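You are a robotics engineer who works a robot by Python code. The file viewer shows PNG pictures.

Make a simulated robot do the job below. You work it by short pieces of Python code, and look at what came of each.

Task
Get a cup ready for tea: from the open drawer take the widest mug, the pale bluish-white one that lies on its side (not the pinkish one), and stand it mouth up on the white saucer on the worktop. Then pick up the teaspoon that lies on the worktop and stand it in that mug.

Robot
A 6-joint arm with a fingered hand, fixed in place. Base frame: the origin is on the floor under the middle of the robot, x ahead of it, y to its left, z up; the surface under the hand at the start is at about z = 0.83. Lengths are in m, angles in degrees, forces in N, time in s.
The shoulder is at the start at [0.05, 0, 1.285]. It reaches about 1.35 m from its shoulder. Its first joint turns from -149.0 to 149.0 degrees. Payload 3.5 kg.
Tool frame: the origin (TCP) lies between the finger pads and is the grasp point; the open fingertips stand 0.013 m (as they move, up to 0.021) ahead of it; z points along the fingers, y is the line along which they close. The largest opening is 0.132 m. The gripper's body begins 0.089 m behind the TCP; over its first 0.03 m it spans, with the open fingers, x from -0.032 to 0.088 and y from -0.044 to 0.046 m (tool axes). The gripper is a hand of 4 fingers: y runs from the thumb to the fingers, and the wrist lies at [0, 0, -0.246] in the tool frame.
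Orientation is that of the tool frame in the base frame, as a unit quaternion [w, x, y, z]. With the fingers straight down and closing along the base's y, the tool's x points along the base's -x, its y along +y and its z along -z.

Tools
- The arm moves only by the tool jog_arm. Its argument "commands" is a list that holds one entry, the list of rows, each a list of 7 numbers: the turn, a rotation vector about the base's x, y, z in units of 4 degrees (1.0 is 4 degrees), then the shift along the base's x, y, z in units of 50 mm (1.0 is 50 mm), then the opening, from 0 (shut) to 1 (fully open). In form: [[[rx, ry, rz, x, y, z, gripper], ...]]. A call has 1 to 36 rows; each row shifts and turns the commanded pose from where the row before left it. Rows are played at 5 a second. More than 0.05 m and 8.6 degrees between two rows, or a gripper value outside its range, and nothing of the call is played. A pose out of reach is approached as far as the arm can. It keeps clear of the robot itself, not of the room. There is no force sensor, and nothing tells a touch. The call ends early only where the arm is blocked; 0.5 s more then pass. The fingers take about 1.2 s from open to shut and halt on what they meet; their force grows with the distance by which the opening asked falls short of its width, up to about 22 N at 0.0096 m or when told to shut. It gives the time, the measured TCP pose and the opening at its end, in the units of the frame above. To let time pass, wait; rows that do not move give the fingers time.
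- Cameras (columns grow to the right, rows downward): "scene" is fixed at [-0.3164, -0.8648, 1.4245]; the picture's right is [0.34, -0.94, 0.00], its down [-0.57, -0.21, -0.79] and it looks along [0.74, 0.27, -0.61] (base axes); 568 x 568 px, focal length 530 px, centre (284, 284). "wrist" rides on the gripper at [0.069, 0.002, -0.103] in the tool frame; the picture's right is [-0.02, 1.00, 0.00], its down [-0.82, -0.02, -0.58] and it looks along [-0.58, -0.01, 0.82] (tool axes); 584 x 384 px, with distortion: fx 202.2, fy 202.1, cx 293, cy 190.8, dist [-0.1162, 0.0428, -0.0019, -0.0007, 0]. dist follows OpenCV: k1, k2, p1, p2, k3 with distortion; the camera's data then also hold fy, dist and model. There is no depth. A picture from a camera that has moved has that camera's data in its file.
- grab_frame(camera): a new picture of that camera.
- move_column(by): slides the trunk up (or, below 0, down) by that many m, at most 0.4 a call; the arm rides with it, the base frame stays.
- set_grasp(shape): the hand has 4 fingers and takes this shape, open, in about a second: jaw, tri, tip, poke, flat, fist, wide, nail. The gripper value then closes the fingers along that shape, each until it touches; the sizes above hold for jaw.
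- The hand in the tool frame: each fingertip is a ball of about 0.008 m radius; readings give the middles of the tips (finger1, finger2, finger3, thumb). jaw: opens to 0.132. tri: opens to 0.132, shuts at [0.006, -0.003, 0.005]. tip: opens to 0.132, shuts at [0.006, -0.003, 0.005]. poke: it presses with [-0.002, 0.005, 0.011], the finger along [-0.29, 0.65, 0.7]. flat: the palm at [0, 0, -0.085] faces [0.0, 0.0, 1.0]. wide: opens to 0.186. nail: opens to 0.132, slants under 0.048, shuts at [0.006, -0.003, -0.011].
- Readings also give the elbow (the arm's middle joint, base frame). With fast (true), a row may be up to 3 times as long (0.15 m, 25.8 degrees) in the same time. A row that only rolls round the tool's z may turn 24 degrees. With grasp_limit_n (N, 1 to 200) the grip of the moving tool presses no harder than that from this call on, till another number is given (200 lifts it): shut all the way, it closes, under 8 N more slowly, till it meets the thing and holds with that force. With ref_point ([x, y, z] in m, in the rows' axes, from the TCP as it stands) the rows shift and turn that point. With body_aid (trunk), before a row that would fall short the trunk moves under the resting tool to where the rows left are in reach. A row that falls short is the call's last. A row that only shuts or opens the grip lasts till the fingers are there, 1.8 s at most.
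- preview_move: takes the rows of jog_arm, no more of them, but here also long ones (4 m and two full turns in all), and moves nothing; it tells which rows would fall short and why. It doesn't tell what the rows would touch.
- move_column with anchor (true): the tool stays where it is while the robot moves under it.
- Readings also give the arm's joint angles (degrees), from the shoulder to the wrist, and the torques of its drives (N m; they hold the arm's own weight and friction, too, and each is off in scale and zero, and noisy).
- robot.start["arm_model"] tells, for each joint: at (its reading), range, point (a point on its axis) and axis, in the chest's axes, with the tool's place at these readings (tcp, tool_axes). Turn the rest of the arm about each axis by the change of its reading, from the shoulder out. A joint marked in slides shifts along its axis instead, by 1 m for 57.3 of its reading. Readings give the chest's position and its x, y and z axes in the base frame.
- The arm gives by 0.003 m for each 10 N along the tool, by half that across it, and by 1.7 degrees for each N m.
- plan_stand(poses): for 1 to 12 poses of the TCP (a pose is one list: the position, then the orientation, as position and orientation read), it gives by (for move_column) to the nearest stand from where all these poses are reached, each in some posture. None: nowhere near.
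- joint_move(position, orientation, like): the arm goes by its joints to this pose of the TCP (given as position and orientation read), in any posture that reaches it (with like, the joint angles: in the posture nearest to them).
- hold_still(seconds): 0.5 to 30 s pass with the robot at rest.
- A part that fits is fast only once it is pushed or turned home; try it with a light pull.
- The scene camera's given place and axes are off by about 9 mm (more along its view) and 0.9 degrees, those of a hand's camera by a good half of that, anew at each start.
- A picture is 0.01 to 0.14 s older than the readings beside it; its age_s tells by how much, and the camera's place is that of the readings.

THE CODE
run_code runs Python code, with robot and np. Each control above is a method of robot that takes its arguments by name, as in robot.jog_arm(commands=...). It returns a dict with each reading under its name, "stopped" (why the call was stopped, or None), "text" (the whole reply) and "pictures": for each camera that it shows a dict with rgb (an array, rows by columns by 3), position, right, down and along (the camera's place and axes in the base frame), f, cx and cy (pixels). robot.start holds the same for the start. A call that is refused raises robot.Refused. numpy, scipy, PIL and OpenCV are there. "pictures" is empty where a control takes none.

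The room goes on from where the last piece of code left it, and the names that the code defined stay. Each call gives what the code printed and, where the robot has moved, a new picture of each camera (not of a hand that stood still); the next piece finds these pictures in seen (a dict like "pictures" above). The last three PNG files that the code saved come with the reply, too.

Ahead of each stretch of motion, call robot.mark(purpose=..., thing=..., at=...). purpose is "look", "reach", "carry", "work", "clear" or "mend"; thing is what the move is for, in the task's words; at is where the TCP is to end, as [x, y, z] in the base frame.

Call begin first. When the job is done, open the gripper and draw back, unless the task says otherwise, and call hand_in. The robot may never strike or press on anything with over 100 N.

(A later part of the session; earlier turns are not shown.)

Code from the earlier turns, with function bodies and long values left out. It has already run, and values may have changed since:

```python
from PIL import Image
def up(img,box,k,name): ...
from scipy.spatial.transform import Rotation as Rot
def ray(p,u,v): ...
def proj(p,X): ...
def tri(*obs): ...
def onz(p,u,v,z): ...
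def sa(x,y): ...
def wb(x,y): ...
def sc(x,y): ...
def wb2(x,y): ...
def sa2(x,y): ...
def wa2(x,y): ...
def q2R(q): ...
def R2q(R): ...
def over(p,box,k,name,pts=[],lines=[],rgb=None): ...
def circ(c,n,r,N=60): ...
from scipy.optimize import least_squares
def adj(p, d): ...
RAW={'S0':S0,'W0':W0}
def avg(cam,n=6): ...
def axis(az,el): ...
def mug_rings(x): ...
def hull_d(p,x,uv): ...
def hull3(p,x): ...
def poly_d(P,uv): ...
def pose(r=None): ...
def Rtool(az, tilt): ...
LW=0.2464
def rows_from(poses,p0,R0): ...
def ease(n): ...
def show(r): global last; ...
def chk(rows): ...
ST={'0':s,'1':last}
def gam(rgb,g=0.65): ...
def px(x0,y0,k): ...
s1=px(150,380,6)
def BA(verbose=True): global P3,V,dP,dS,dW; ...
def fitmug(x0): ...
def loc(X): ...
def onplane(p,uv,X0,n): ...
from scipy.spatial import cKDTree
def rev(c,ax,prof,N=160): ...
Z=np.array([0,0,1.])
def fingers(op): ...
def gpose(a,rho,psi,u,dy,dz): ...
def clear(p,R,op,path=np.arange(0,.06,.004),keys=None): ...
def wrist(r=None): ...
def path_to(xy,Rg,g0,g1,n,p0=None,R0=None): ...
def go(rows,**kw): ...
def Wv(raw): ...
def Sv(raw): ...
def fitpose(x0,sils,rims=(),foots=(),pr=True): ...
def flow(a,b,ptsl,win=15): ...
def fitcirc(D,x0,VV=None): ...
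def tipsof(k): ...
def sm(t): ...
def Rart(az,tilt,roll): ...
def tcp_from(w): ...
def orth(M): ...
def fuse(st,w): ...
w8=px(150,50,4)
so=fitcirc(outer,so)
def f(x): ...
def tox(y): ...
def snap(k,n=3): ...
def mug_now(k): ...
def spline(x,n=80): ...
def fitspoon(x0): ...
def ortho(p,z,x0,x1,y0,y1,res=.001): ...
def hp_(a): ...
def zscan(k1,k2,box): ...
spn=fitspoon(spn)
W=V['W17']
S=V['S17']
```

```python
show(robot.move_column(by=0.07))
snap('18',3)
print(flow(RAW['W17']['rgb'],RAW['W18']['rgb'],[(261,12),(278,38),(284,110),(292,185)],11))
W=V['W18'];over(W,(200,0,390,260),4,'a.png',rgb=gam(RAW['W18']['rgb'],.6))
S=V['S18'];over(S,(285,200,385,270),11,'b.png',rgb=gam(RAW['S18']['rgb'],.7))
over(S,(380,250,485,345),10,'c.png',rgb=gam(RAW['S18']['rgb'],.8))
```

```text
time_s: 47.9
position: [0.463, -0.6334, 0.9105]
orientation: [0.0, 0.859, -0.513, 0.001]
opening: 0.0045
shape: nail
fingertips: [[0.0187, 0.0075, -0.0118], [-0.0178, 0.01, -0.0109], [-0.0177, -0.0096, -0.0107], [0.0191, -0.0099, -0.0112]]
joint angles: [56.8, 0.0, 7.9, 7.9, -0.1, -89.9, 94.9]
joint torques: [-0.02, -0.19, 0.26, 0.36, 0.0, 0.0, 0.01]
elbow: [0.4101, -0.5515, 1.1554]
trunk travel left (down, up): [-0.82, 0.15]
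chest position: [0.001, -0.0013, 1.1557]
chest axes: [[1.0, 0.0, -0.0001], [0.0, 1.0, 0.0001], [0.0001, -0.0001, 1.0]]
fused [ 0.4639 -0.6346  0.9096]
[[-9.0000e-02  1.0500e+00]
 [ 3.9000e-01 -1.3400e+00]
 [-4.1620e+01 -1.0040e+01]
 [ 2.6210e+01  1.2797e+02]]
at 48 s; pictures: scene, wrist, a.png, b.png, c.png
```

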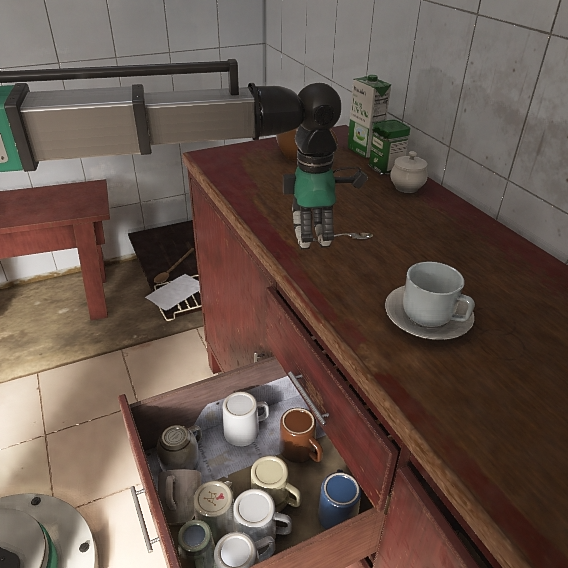

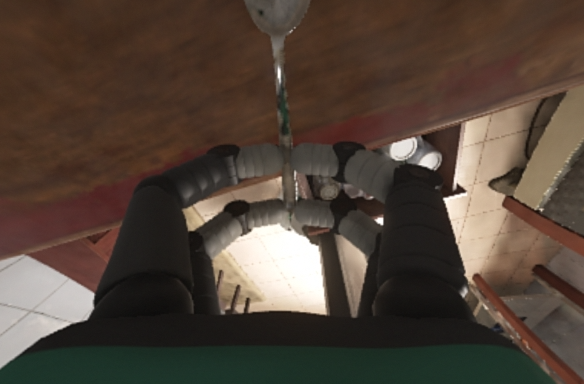

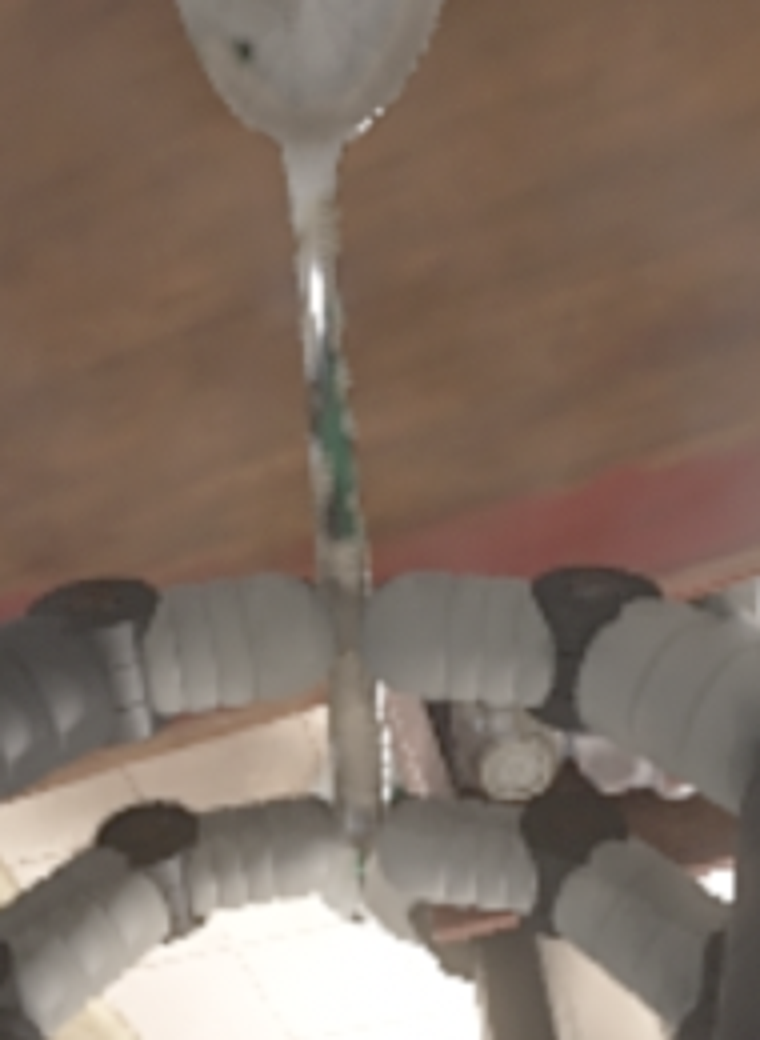

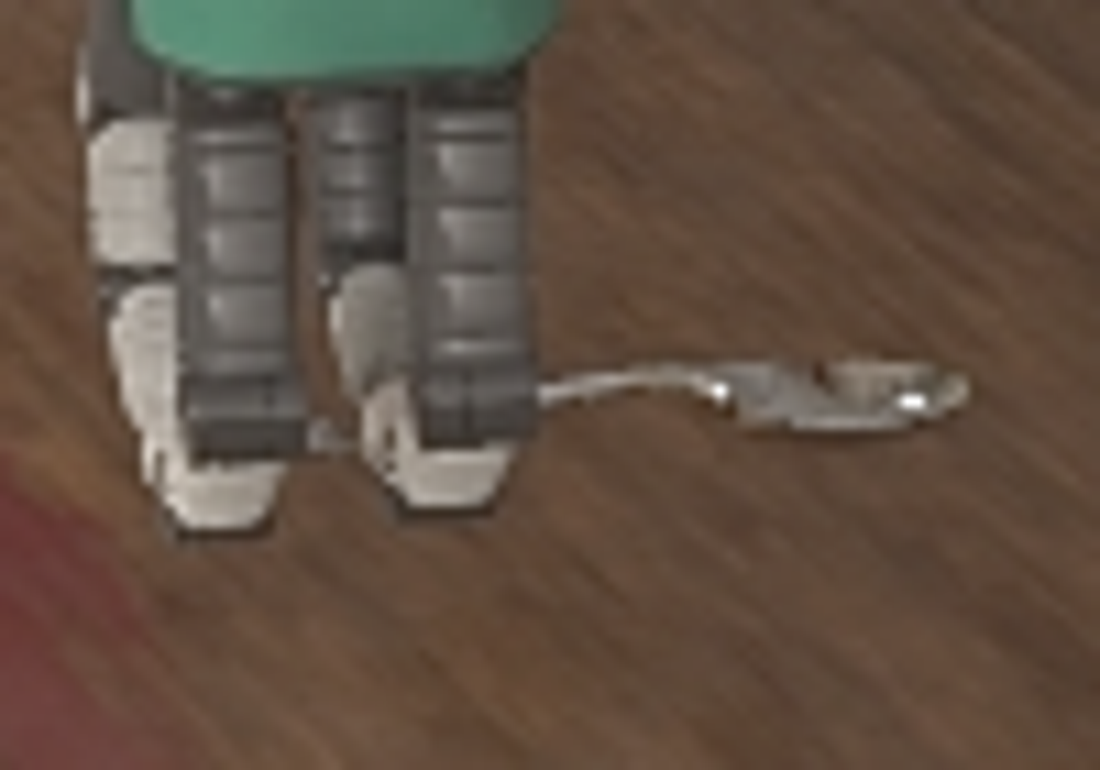

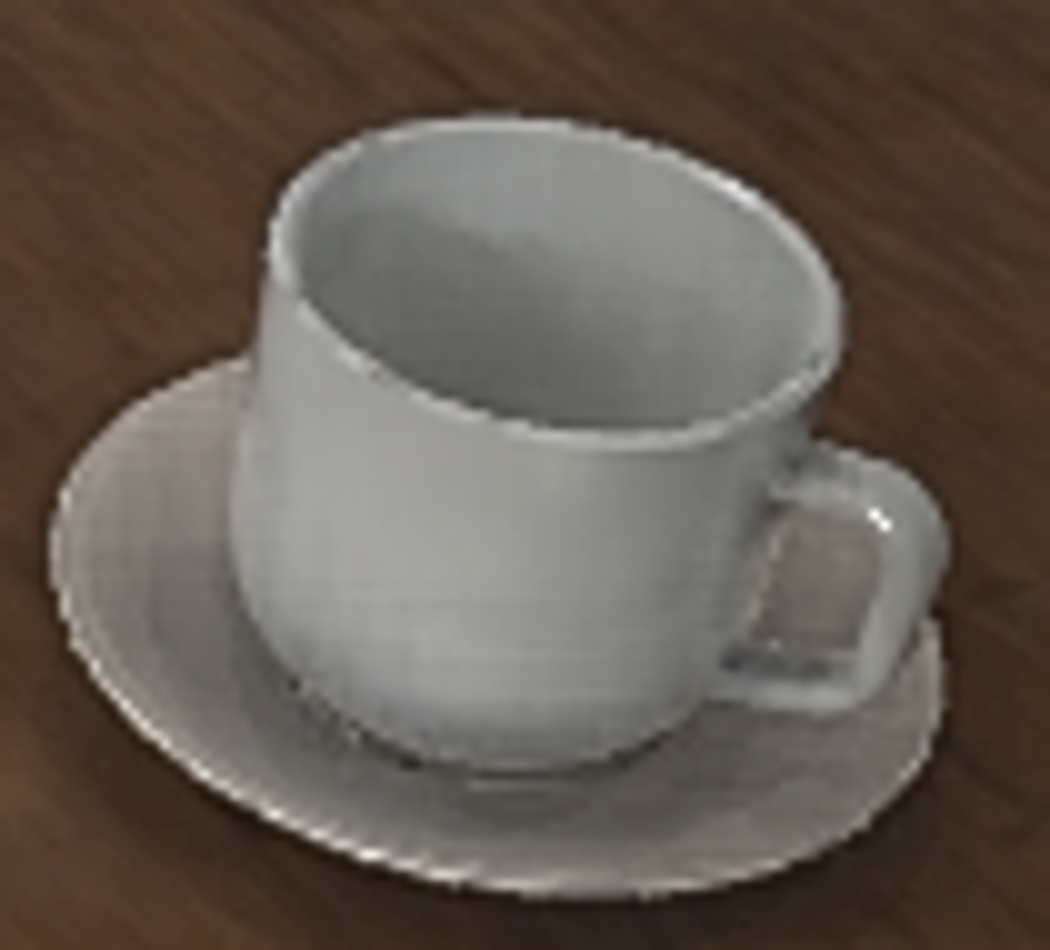

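```python
s18=px(285,200,11);w18=px(200,0,4);m18=px(380,250,10)
p,R=pose(ST['18'])
neck,e_=tri((V['S18'],*s18(700,378)),(V['W18'],*w18(312,148)));neckT=(neck-p)@R;print('neck',neckT.round(4),e_)
yl=neckT[1]*1.5
tipT=(onplane(V['S18'],s18(970,385),p+R[:,1]*yl,R[:,1])-p)@R;print('tip',tipT.round(4))
rimobs={'S18':[m18(*q) for q in [(268,255),(295,185),(380,132),(490,114),(620,130),(740,180),(820,255),(843,330),(815,395),(740,437),(630,453),(500,436),(380,385),(300,320)]],
'W10':[w8(*q) for q in [(214,350),(233,265),(290,190),(370,128),(460,94),(560,82),(660,95),(750,133),(820,192),(868,262),(560,590),(400,562),(300,510),(700,560),(800,495)]],
'W11':[px(40,180,4)(*q) for q in [(860,130),(880,55),(940,5),(1090,20),(1150,75),(1165,150),(1130,230),(1020,285),(920,252),(875,195)]]}
rimc=fitcirc(rimobs,[.423,-.864,.918,.045])
zf=rimc[2]-.075
def inner_z(r): # inner floor height at radius r
    t=np.clip((r-.02)/.021,0,1);return zf+.025*(1-np.sqrt(1-t*t))
rimP=rev(np.r_[rimc[:2],0],Z,[(rimc[2]-.03,.041),(rimc[2],.0412),(rimc[2],.0455),(rimc[2]-.03,.0455)]);rimTree=cKDTree(rimP)
def nailF(op):
    y=op/2+.007;ch=np.array([(0.034,-0.088,.012),(0.047+(y-.009)*.45,-0.042,.011),(y+.018,-0.018,.0095),(y,-0.011,.009)])
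    t=np.linspace(0,3,25);c=np.c_[[np.interp(t,range(4),ch[:,i]) for i in range(3)]].T
    F=np.vstack([np.c_[np.full(25,x),sg*c[:,0],c[:,1],c[:,2]] for x,sg in[(.018,1),(-.018,1),(-.018,-1),(.018,-1)]])
    return np.vstack([F,[[.075,0,-.103,.02]]])
def ins(beta,off,azx=30,gap=.002):
    R=Rtool(azx,-(90-beta));tip=np.r_[rimc[:2],0]+axis(np.radians(azx),0)*off;tip[2]=inner_z(abs(off))+gap
    return tip-R@tipT,R
for beta in(15,20,25,30):
    for off in(.012,.02):
        pp,RR=ins(beta,off);out=[]
        for op in(.005,.026):
            F=nailF(op);out.append(round((rimTree.query(pp+F[:,:3]@RR.T)[0]-F[:,3]).min(),4))
        print(beta,off,pp.round(4),out,'camera z',(pp+RR@[.088,0,-.089])[2].round(3))
```

```text
neck [ 0.0702 -0.0023 -0.0089] [np.float64(0.0006), np.float64(0.0006)]
tip [ 0.117  -0.0034 -0.0031]
[ 0.4233 -0.863   0.917   0.0461] rms 0.001
15 0.012 [ 0.4065 -0.8766  0.9563] [np.float64(0.0186), np.float64(0.0169)] camera z 0.894
15 0.02 [ 0.4134 -0.8726  0.9563] [np.float64(0.0182), np.float64(0.0169)] camera z 0.894
20 0.012 [ 0.3982 -0.8814  0.9529] [np.float64(0.0173), np.float64(0.0154)] camera z 0.901
20 0.02 [ 0.4051 -0.8774  0.9529] [np.float64(0.0176), np.float64(0.0155)] camera z 0.901
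25 0.012 [ 0.3901 -0.8861  0.9488] [np.float64(0.0144), np.float64(0.0125)] camera z 0.907
25 0.02 [ 0.397  -0.8821  0.9488] [np.float64(0.0153), np.float64(0.0131)] camera z 0.907
30 0.012 [ 0.3823 -0.8906  0.9438] [np.float64(0.0095), np.float64(0.0079)] camera z 0.912
30 0.02 [ 0.3893 -0.8866  0.9438] [np.float64(0.0116), np.float64(0.0095)] camera z 0.912
at 48 s; pictures: none, as the robot has not moved
```

```python
pI,RI=ins(25,.016);p0,R0=pose(ST['18']);wz=(p0-R0[:,2]*LW)[2]
a0=least_squares(lambda x:Rot.from_matrix(Rart(*x)@R0.T).as_rotvec(),[-62,0,0]).x
F=nailF(.005);body=np.vstack([F[:,:3],np.linspace([0,0,-.003],tipT,12)]);rad=np.r_[F[:,3],np.full(12,.014)]
P=[];N=26;mind=1
for i in range(1,N+1):
    t=i/N;k=sm(t/.75)
    R=Rart(a0[0]+(30-a0[0])*sm(t/.9),a0[1]+(-65-a0[1])*k,a0[2]*(1-k))
    p=np.r_[p0[:2]+(pI[:2]-p0[:2])*sm((t-.15)/.85),wz+LW*R[2,2]];P.append((p,R,0))
    X=p+body@R.T;d=(np.hypot(np.maximum(np.linalg.norm(X[:,:2]-rimc[:2],axis=1)-.047,0),np.maximum(X[:,2]-.918,0))-rad).min();mind=min(mind,d)
    w=p-R[:,2]*LW
    if i%3==2: print(i,round(d,3),X[:,2].min().round(3),w.round(2))
print('flask',onz(V['W11'],423,112,.828))
robot.mark(purpose='carry',thing='the teaspoon',at=[float(v) for v in pI])
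if mind>.01 and go(rows_from(P,p0,R0)):
    snap('19',3)
    p,R=pose(ST['19']);L=p+np.array([[-.025,0,-.003],neckT,tipT])@R.T;print('tip',L[-1].round(4),'from mug centre',(L[-1]-rimc[:3]).round(4))
    over(V['W19'],(170,0,420,260),4,'a.png',lines=[L,circ(rimc[:3],Z,.0455)],rgb=gam(RAW['W19']['rgb'],.6))
    over(V['S19'],(385,160,505,330),6,'b.png',lines=[L,circ(rimc[:3],Z,.0455)],rgb=gam(RAW['S19']['rgb'],.7))
```

```text
2 0.104 0.909 [ 0.47 -0.64  1.16]
5 0.12 0.895 [ 0.49 -0.67  1.16]
8 0.102 0.886 [ 0.54 -0.72  1.16]
11 0.087 0.893 [ 0.59 -0.75  1.16]
14 0.077 0.915 [ 0.63 -0.75  1.16]
17 0.043 0.939 [ 0.63 -0.74  1.16]
20 0.017 0.947 [ 0.61 -0.75  1.16]
23 0.015 0.947 [ 0.59 -0.76  1.16]
26 0.015 0.947 [ 0.59 -0.77  1.16]
flask [ 0.469  -1.2582  0.828 ]
26 rows; max turn 7.65 max step 0.0223
NOT RUN would fall short: row 10, 11, 12, 13, 14, 15, 16, 17, 18 (row 10: joint 5 at its end (1 is at the shoulder); short by 0.017 m and 8.0 degrees; another posture of the arm reaches the last pose; with body_aid the robot looks for a place from which the rows are in reach)
fingertips at the last pose, as now bent (base frame): [[0.413, -0.882, 1.04], [0.4, -0.891, 1.072], [0.39, -0.874, 1.072], [0.405, -0.866, 1.039]]
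at 48 s; pictures: scene, wrist
```

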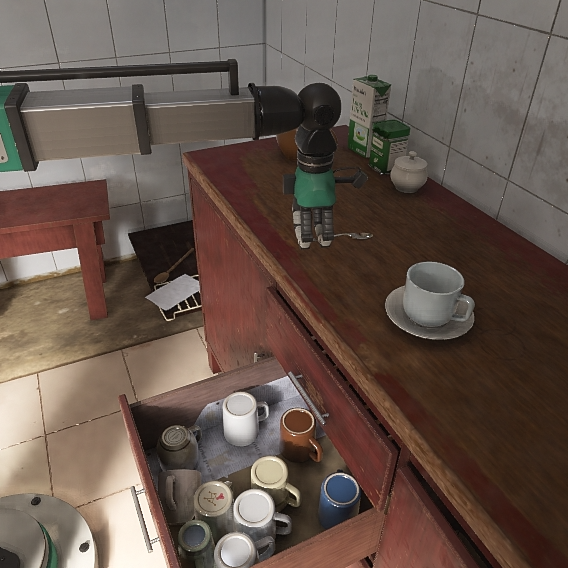

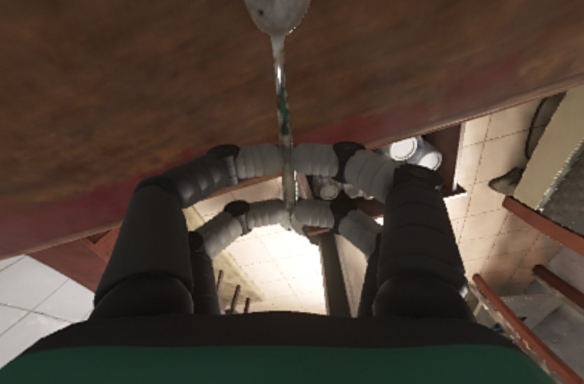

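```python
P=[];N=28;mind=1;j6=[]
for i in range(1,N+1):
    t=i/N;k=sm((t-.12)/.68)
    R=Rart(a0[0]+(30-a0[0])*sm(t/.62),a0[1]+(-65-a0[1])*k,a0[2]*(1-k))
    p=np.r_[p0[:2]+(pI[:2]-p0[:2])*sm((t-.22)/.78),wz+LW*R[2,2]];P.append((p,R,0))
    X=p+body@R.T;d=(np.hypot(np.maximum(np.linalg.norm(X[:,:2]-rimc[:2],axis=1)-.047,0),np.maximum(X[:,2]-.918,0))-rad).min();mind=min(mind,d)
    w=p-R[:,2]*LW;rd=np.r_[w[0]-.05,w[1],0];j6.append(np.degrees(np.arccos(R[:,2]@rd/np.linalg.norm(rd))))
print(mind,max(j6))
if mind>.01 and go(rows_from(P,p0,R0)):
    snap('19',3)
    p,R=pose(ST['19']);L=p+np.array([[-.025,0,-.003],neckT,tipT])@R.T;print('tip',L[-1].round(4),'from mug centre',(L[-1]-rimc[:3]).round(4))
    over(V['W19'],(170,0,420,260),4,'a.png',lines=[L,circ(rimc[:3],Z,.0455)],rgb=gam(RAW['W19']['rgb'],.6))
    over(V['S19'],(385,160,505,330),6,'b.png',lines=[L,circ(rimc[:3],Z,.0455)],rgb=gam(RAW['S19']['rgb'],.7))
```

```text
0.015168043505956364 103.0508477647138
28 rows; max turn 9.03 max step 0.0229
Traceback (most recent call last):
  File "code45", line 10, in <module>
    if mind>.01 and go(rows_from(P,p0,R0)):
                    ~~^^^^^^^^^^^^^^^^^^^^
  File "code16", line 13, in go
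    show(robot.jog_arm(commands=[rows],**kw));return True
         ~~~~~~~~~~~~~^^^^^^^^^^^^^^^^^^^^^^
Refused: row 9 steps farther than a row can; nothing moved
at 48 s; pictures: scene, wrist
```

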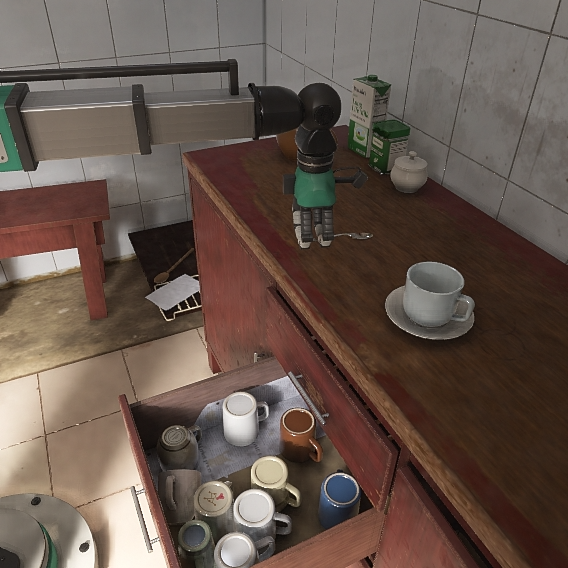

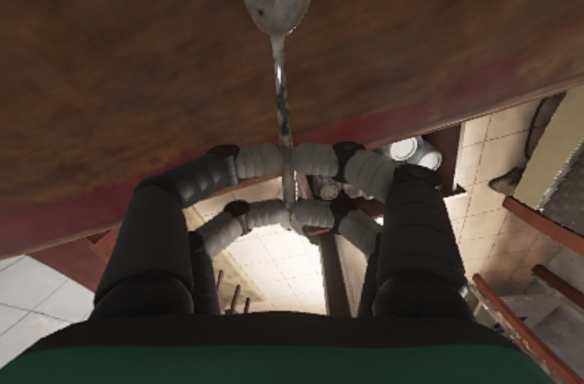

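```python
P=[];N=33;mind=1
for i in range(1,N+1):
    t=i/N;k=sm((t-.12)/.68)
    R=Rart(a0[0]+(30-a0[0])*sm(t/.68),a0[1]+(-65-a0[1])*k,a0[2]*(1-k))
    p=np.r_[p0[:2]+(pI[:2]-p0[:2])*sm((t-.22)/.78),wz+LW*R[2,2]];P.append((p,R,0))
    X=p+body@R.T;d=(np.hypot(np.maximum(np.linalg.norm(X[:,:2]-rimc[:2],axis=1)-.047,0),np.maximum(X[:,2]-.918,0))-rad).min();mind=min(mind,d)
print(mind)
if mind>.01 and go(rows_from(P,p0,R0)):
    snap('19',3)
    p,R=pose(ST['19']);L=p+np.array([[-.025,0,-.003],neckT,tipT])@R.T;print('tip',L[-1].round(4),'from mug centre',(L[-1]-rimc[:3]).round(4))
    over(V['W19'],(170,0,420,260),4,'a.png',lines=[L,circ(rimc[:3],Z,.0455)],rgb=gam(RAW['W19']['rgb'],.6))
    over(V['S19'],(385,160,505,330),6,'b.png',lines=[L,circ(rimc[:3],Z,.0455)],rgb=gam(RAW['S19']['rgb'],.7))
```

```text
0.015168043505956364
33 rows; max turn 7.3 max step 0.0194
time_s: 54.7
position: [0.3933, -0.8845, 1.0523]
orientation: [0.139, 0.813, 0.216, -0.522]
opening: 0.0039
shape: nail
fingertips: [[0.0175, 0.0081, -0.0113], [-0.0178, 0.01, -0.0109], [-0.0177, -0.0096, -0.0107], [0.0187, -0.0099, -0.0107]]
joint angles: [55.2, 0.0, 13.2, 13.2, -65.2, -94.6, 2.1]
joint torques: [-0.54, -0.2, -0.39, -0.2, -1.11, -0.16, 0.02]
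elbow: [0.532, -0.6925, 1.1553]
joints allow a turn about the tool's z of: [170.0, -170.0]
trunk travel left (down, up): [-0.82, 0.15]
chest position: [0.0002, -0.0008, 1.1556]
chest axes: [[1.0, 0.0, 0.0], [0.0, 1.0, 0.0001], [0.0, -0.0001, 1.0]]
fused [ 0.3939 -0.8849  1.0512]
tip [ 0.437  -0.8562  0.9462] from mug centre [0.0138 0.0068 0.0291]
at 55 s; pictures: scene, wrist, a.png, b.png
```

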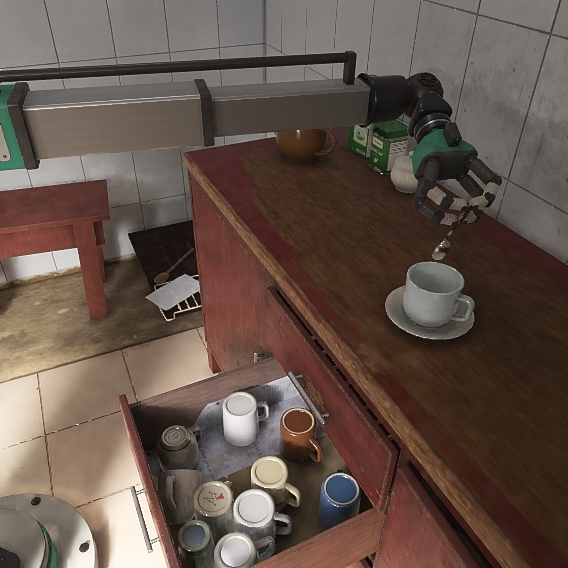

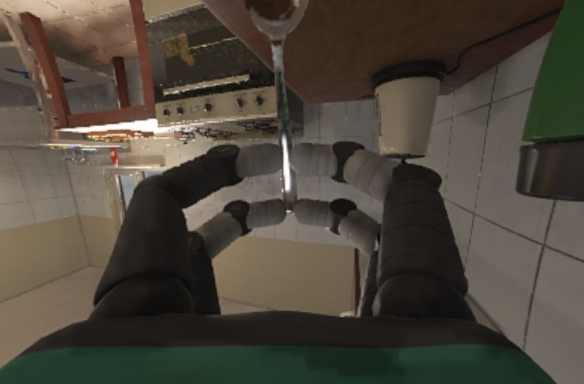

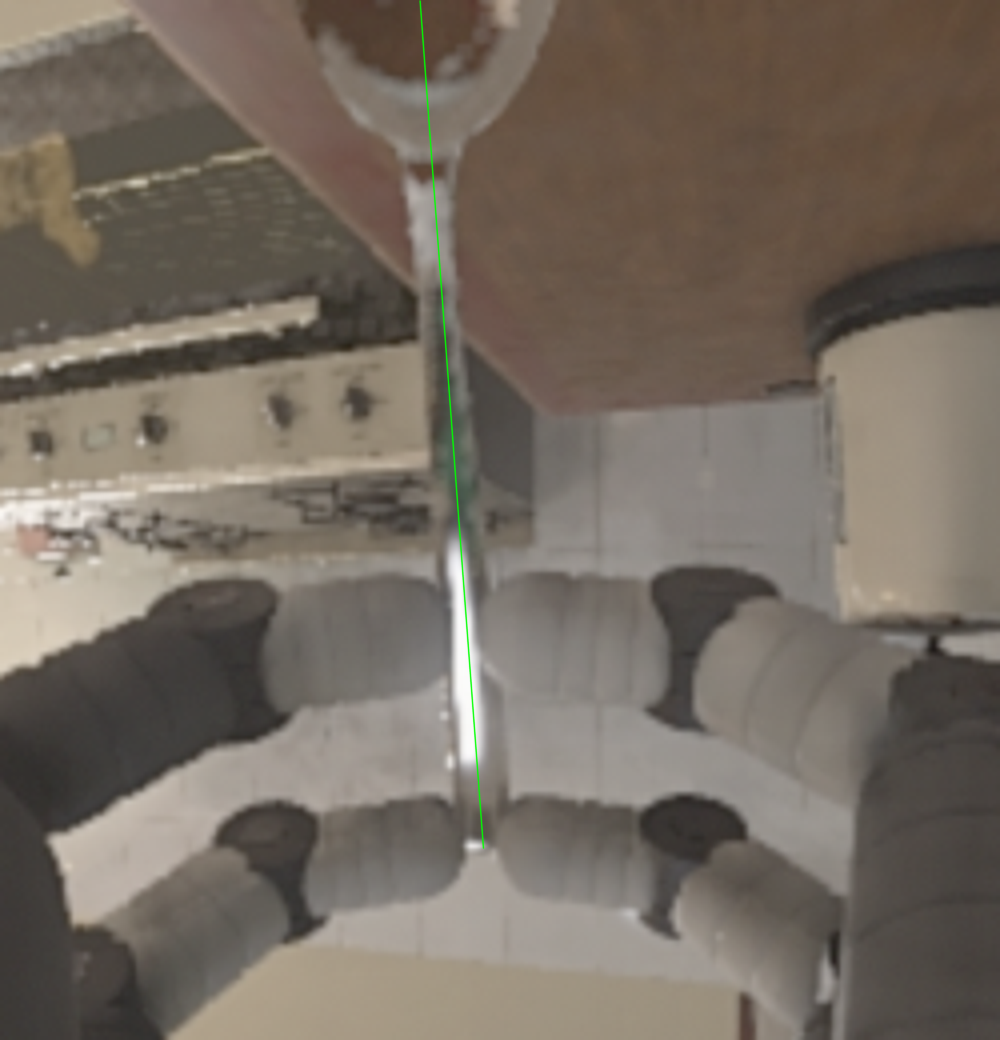

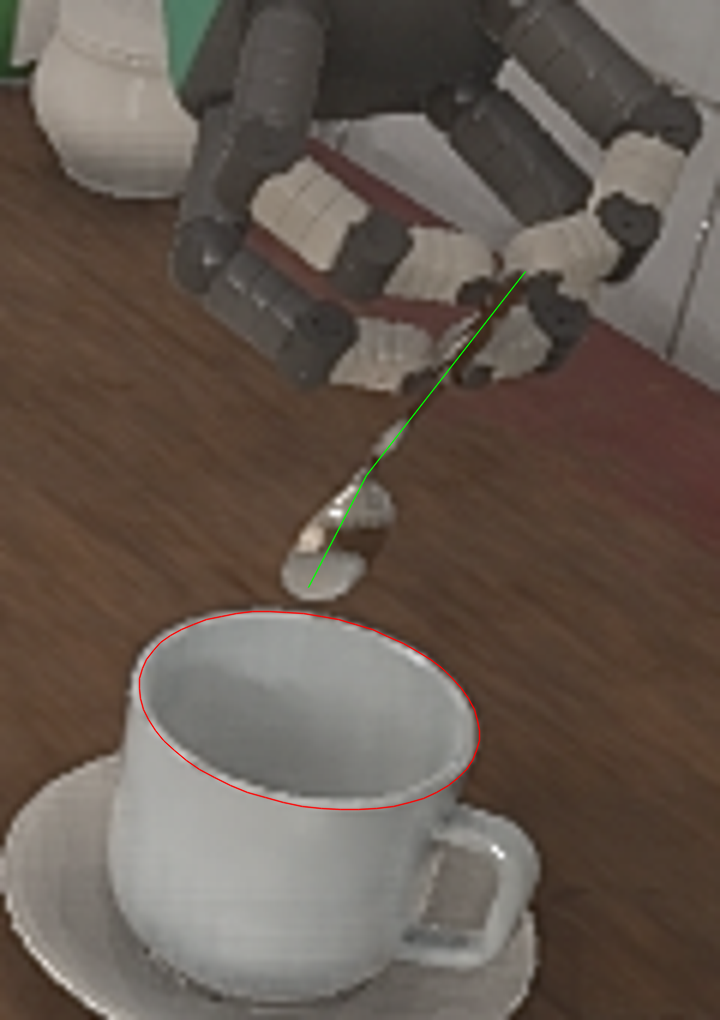

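```python
show(robot.move_column(by=-0.098))
snap('20',3)
p,R=pose(ST['20']);L=p+np.array([[-.025,0,-.003],neckT,tipT])@R.T;print('tip',L[-1].round(4))
over(V['W20'],(170,0,420,260),4,'a.png',lines=[L,circ(rimc[:3],Z,.0455)],rgb=gam(RAW['W20']['rgb'],.6))
over(V['S20'],(380,205,500,345),7,'b.png',lines=[L],rgb=gam(RAW['S20']['rgb'],.7))
```

```text
time_s: 56.4
position: [0.3924, -0.8847, 0.9536]
orientation: [0.139, 0.814, 0.217, -0.521]
opening: 0.0039
shape: nail
fingertips: [[0.0175, 0.0081, -0.0113], [-0.0178, 0.01, -0.0109], [-0.0177, -0.0096, -0.0107], [0.0187, -0.0099, -0.0107]]
joint angles: [55.2, 0.0, 13.2, 13.2, -65.1, -94.6, 2.1]
joint torques: [0.17, -0.18, -0.29, -0.16, -0.96, -0.06, 0.0]
elbow: [0.5286, -0.6903, 1.0591]
trunk travel left (down, up): [-0.722, 0.248]
chest position: [-0.001, 0.0008, 1.0566]
chest axes: [[1.0, 0.0, 0.0], [0.0, 1.0, 0.0], [0.0, 0.0, 1.0]]
fused [ 0.3934 -0.8849  0.9535]
tip [ 0.4368 -0.8561  0.8486]
at 56 s; pictures: scene, wrist, a.png, b.png
```

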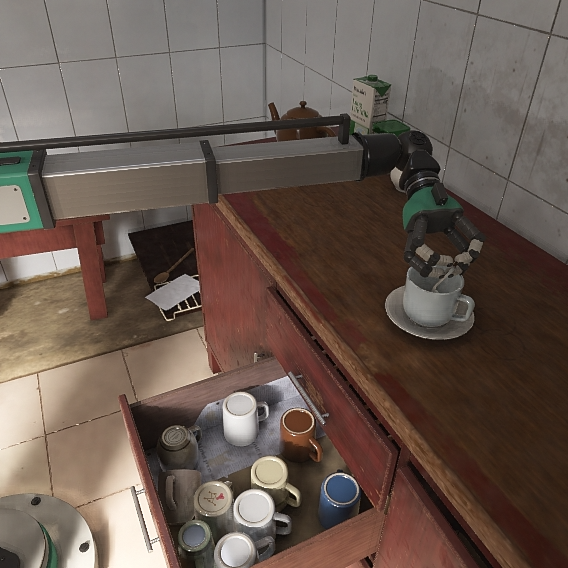

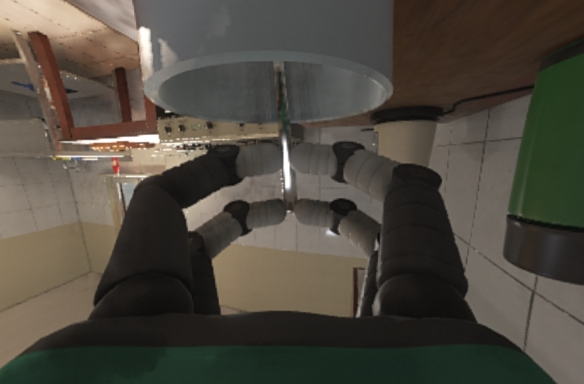

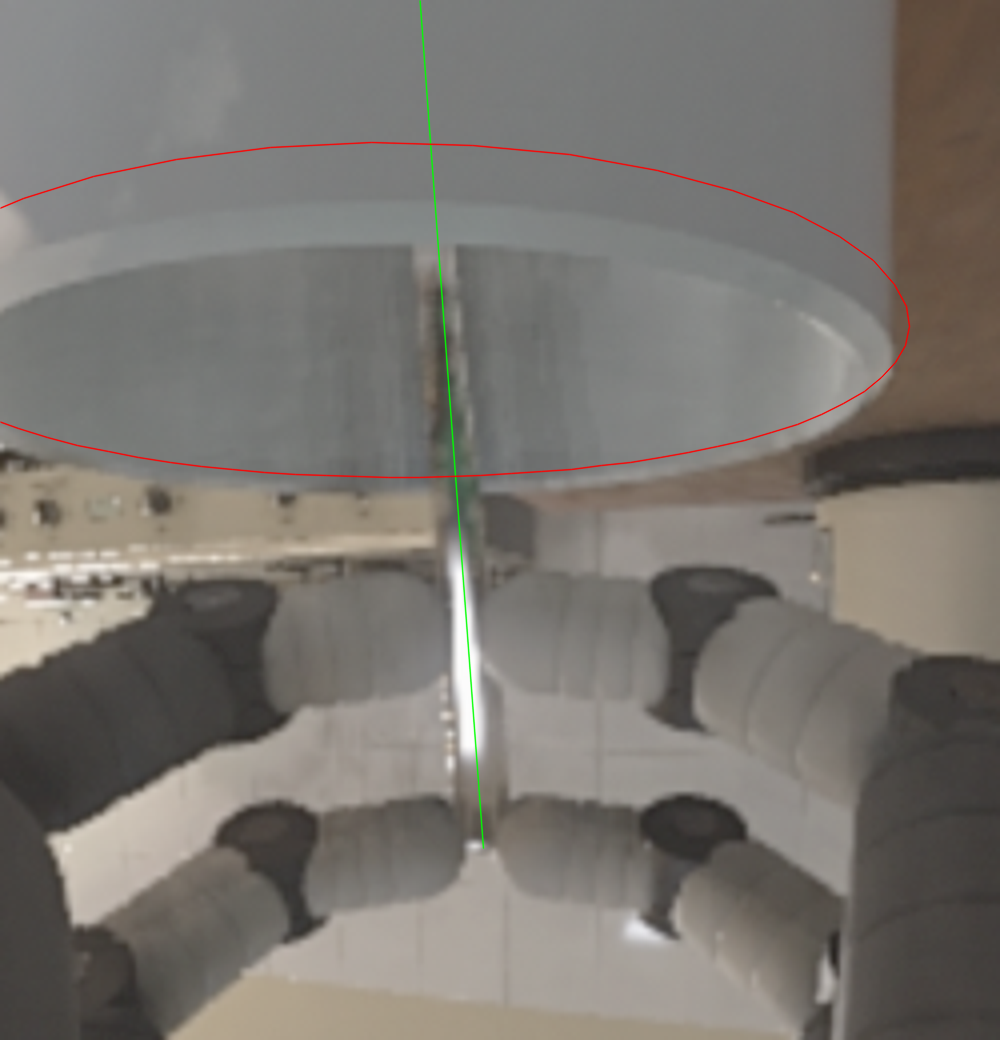

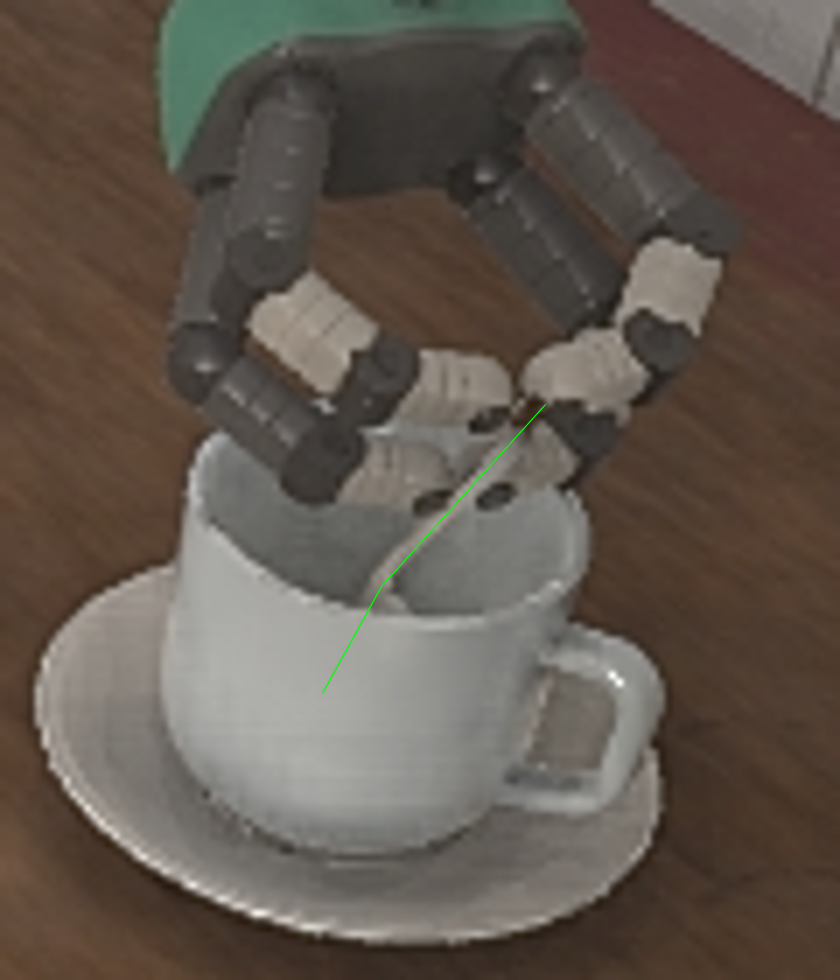

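```python
robot.mark(purpose='clear',thing='the teaspoon',at=[0.43,-0.86,1.08])
show(robot.jog_arm(commands=[[[0,0,0,0,0,0,0.22]]]))
snap('21',3)
over(V['W21'],(130,0,420,260),4,'a.png',rgb=gam(RAW['W21']['rgb'],.6))
over(V['S21'],(380,205,500,345),7,'b.png',rgb=gam(RAW['S21']['rgb'],.7))
```

```text
time_s: 57.7
position: [0.3923, -0.8846, 0.9534]
orientation: [0.138, 0.815, 0.216, -0.52]
opening: 0.0275
shape: nail
fingertips: [[0.0177, 0.0225, -0.011], [-0.018, 0.0223, -0.0102], [-0.0187, -0.0233, -0.0112], [0.0184, -0.0224, -0.0094]]
joint angles: [55.2, 0.0, 13.2, 13.2, -65.0, -94.6, 2.1]
joint torques: [-0.05, -0.19, -0.15, 0.4, -1.0, -0.08, 0.01]
elbow: [0.5286, -0.6903, 1.0591]
joints allow a turn about the tool's z of: [170.0, -170.0]
trunk travel left (down, up): [-0.722, 0.248]
chest position: [-0.001, 0.0008, 1.0566]
chest axes: [[1.0, 0.0, 0.0], [0.0, 1.0, 0.0], [0.0, 0.0, 1.0]]
fused [ 0.3933 -0.8848  0.9533]
at 58 s; pictures: scene, wrist, a.png, b.png
```

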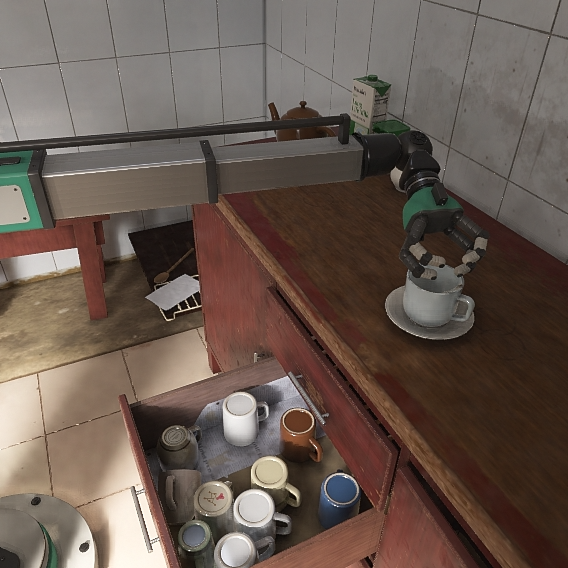

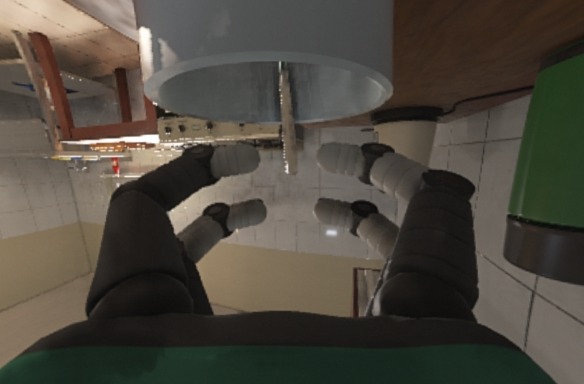

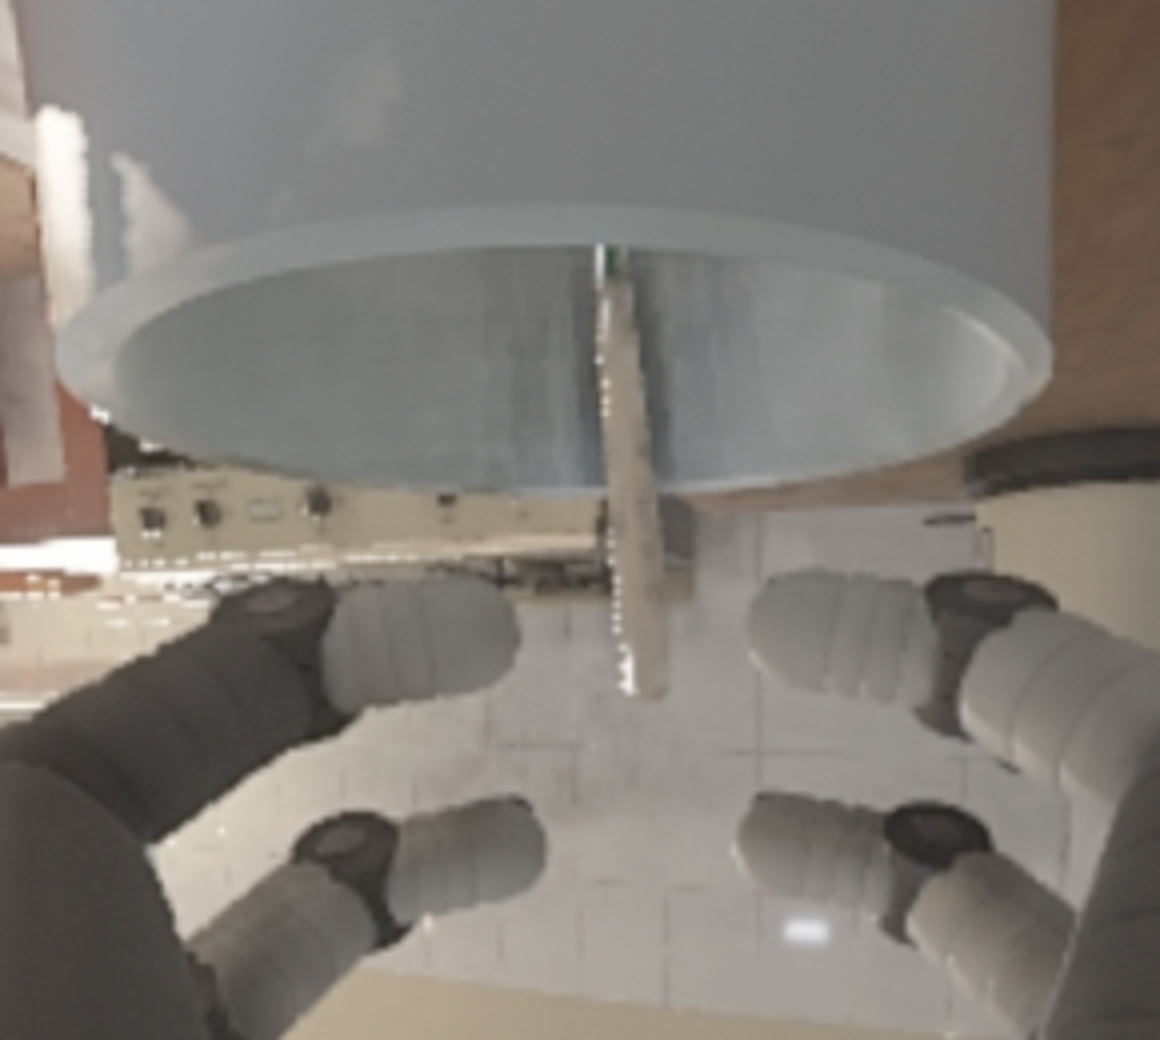

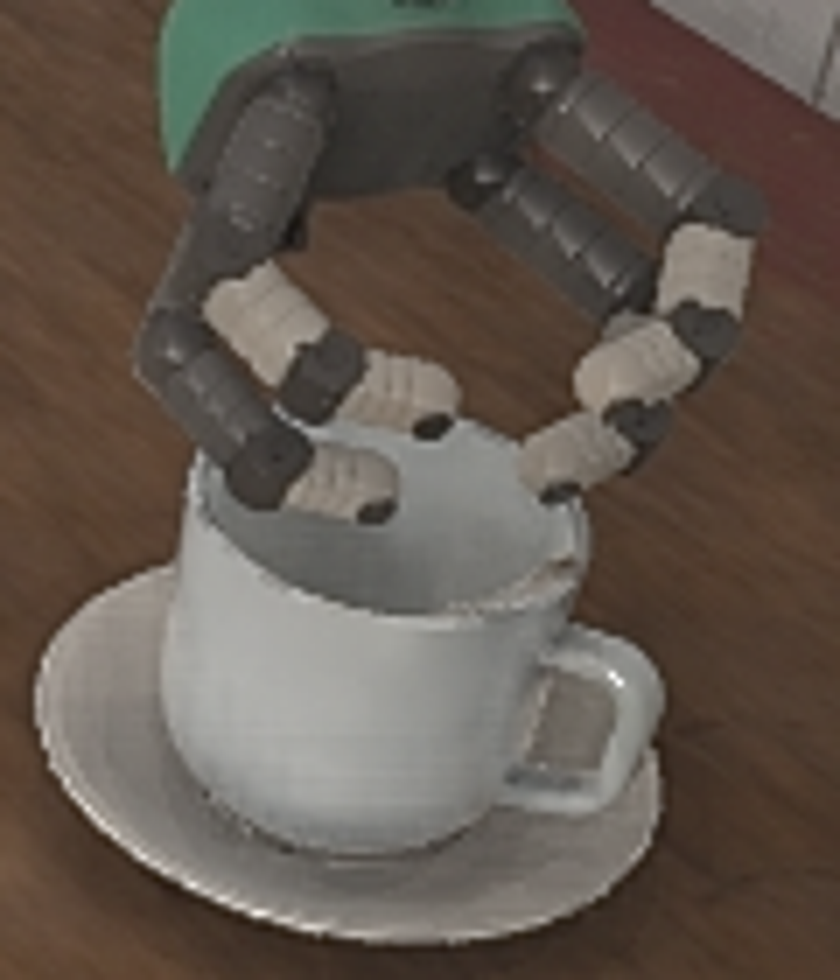

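```python
robot.mark(purpose='clear',thing='the teaspoon',at=[0.50,-0.82,1.05])
robot.move_column(by=0.15)
p0,R0=pose(ST['21']);p0=p0+[0,0,.15]
rows=path_to([0.52,-0.81],Rtool(30,-35),.22,1,9,p0,R0)
if go(rows,grasp_limit_n=200):
    snap('22',3)
    over(V['W22'],(190,0,400,230),5,'a.png',rgb=gam(RAW['W22']['rgb'],.7))
    over(V['S22'],(375,235,495,350),8,'b.png',lines=[circ(so[:3],Z,so[3])],rgb=gam(RAW['S22']['rgb'],.8))
    a=RAW['S0']['rgb'];b=RAW['S22']['rgb']
    Image.fromarray(np.hstack([a[370:568,120:390],b[370:568,120:390]])).resize((1620,594),Image.LANCZOS).save('c.png')
    print(flow(a,b,[s1(716,547),s1(1149,651),s1(891,246),s1(425,700),s1(624,767),s1(513,1030),s1(264,938),s1(153,333),s1(540,145),s1(125,600)],15))
```

```text
9 rows; max turn 4.56 max step 0.0269
time_s: 62.1
position: [0.5211, -0.8107, 1.0054]
orientation: [0.08, 0.921, 0.247, -0.289]
opening: 0.1232
shape: nail
fingertips: [[0.0181, 0.0733, 0.0055], [-0.0183, 0.0733, 0.0057], [-0.0184, -0.0731, 0.0049], [0.0192, -0.0731, 0.0048]]
joint angles: [51.3, 0.0, 13.4, 13.4, -34.6, -94.7, 7.3]
joint torques: [-0.57, -0.18, -0.34, -0.21, -0.52, -0.11, -0.01]
elbow: [0.5795, -0.6604, 1.2088]
joints allow a turn about the tool's z of: [160.0, -180.0]
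trunk travel left (down, up): [-0.872, 0.098]
chest position: [-0.0005, -0.0004, 1.2078]
chest axes: [[1.0, 0.0, 0.0001], [0.0, 1.0, 0.0001], [-0.0001, -0.0001, 1.0]]
fused [ 0.5219 -0.8105  1.0054]
[[ 5.500e-01 -6.700e-01]
 [ 3.100e-01 -5.400e-01]
 [ 7.000e-02 -1.200e-01]
 [ 2.200e-01 -6.000e-02]
 [ 1.300e-01 -1.000e-02]
 [-2.700e-01 -7.000e-02]
 [ 1.847e+01 -5.857e+01]
 [-3.100e-01 -1.500e-01]
 [-7.000e-02 -3.000e-02]
 [ 1.300e-01 -2.700e-01]]
at 62 s; pictures: scene, wrist, a.png, b.png, c.png
```

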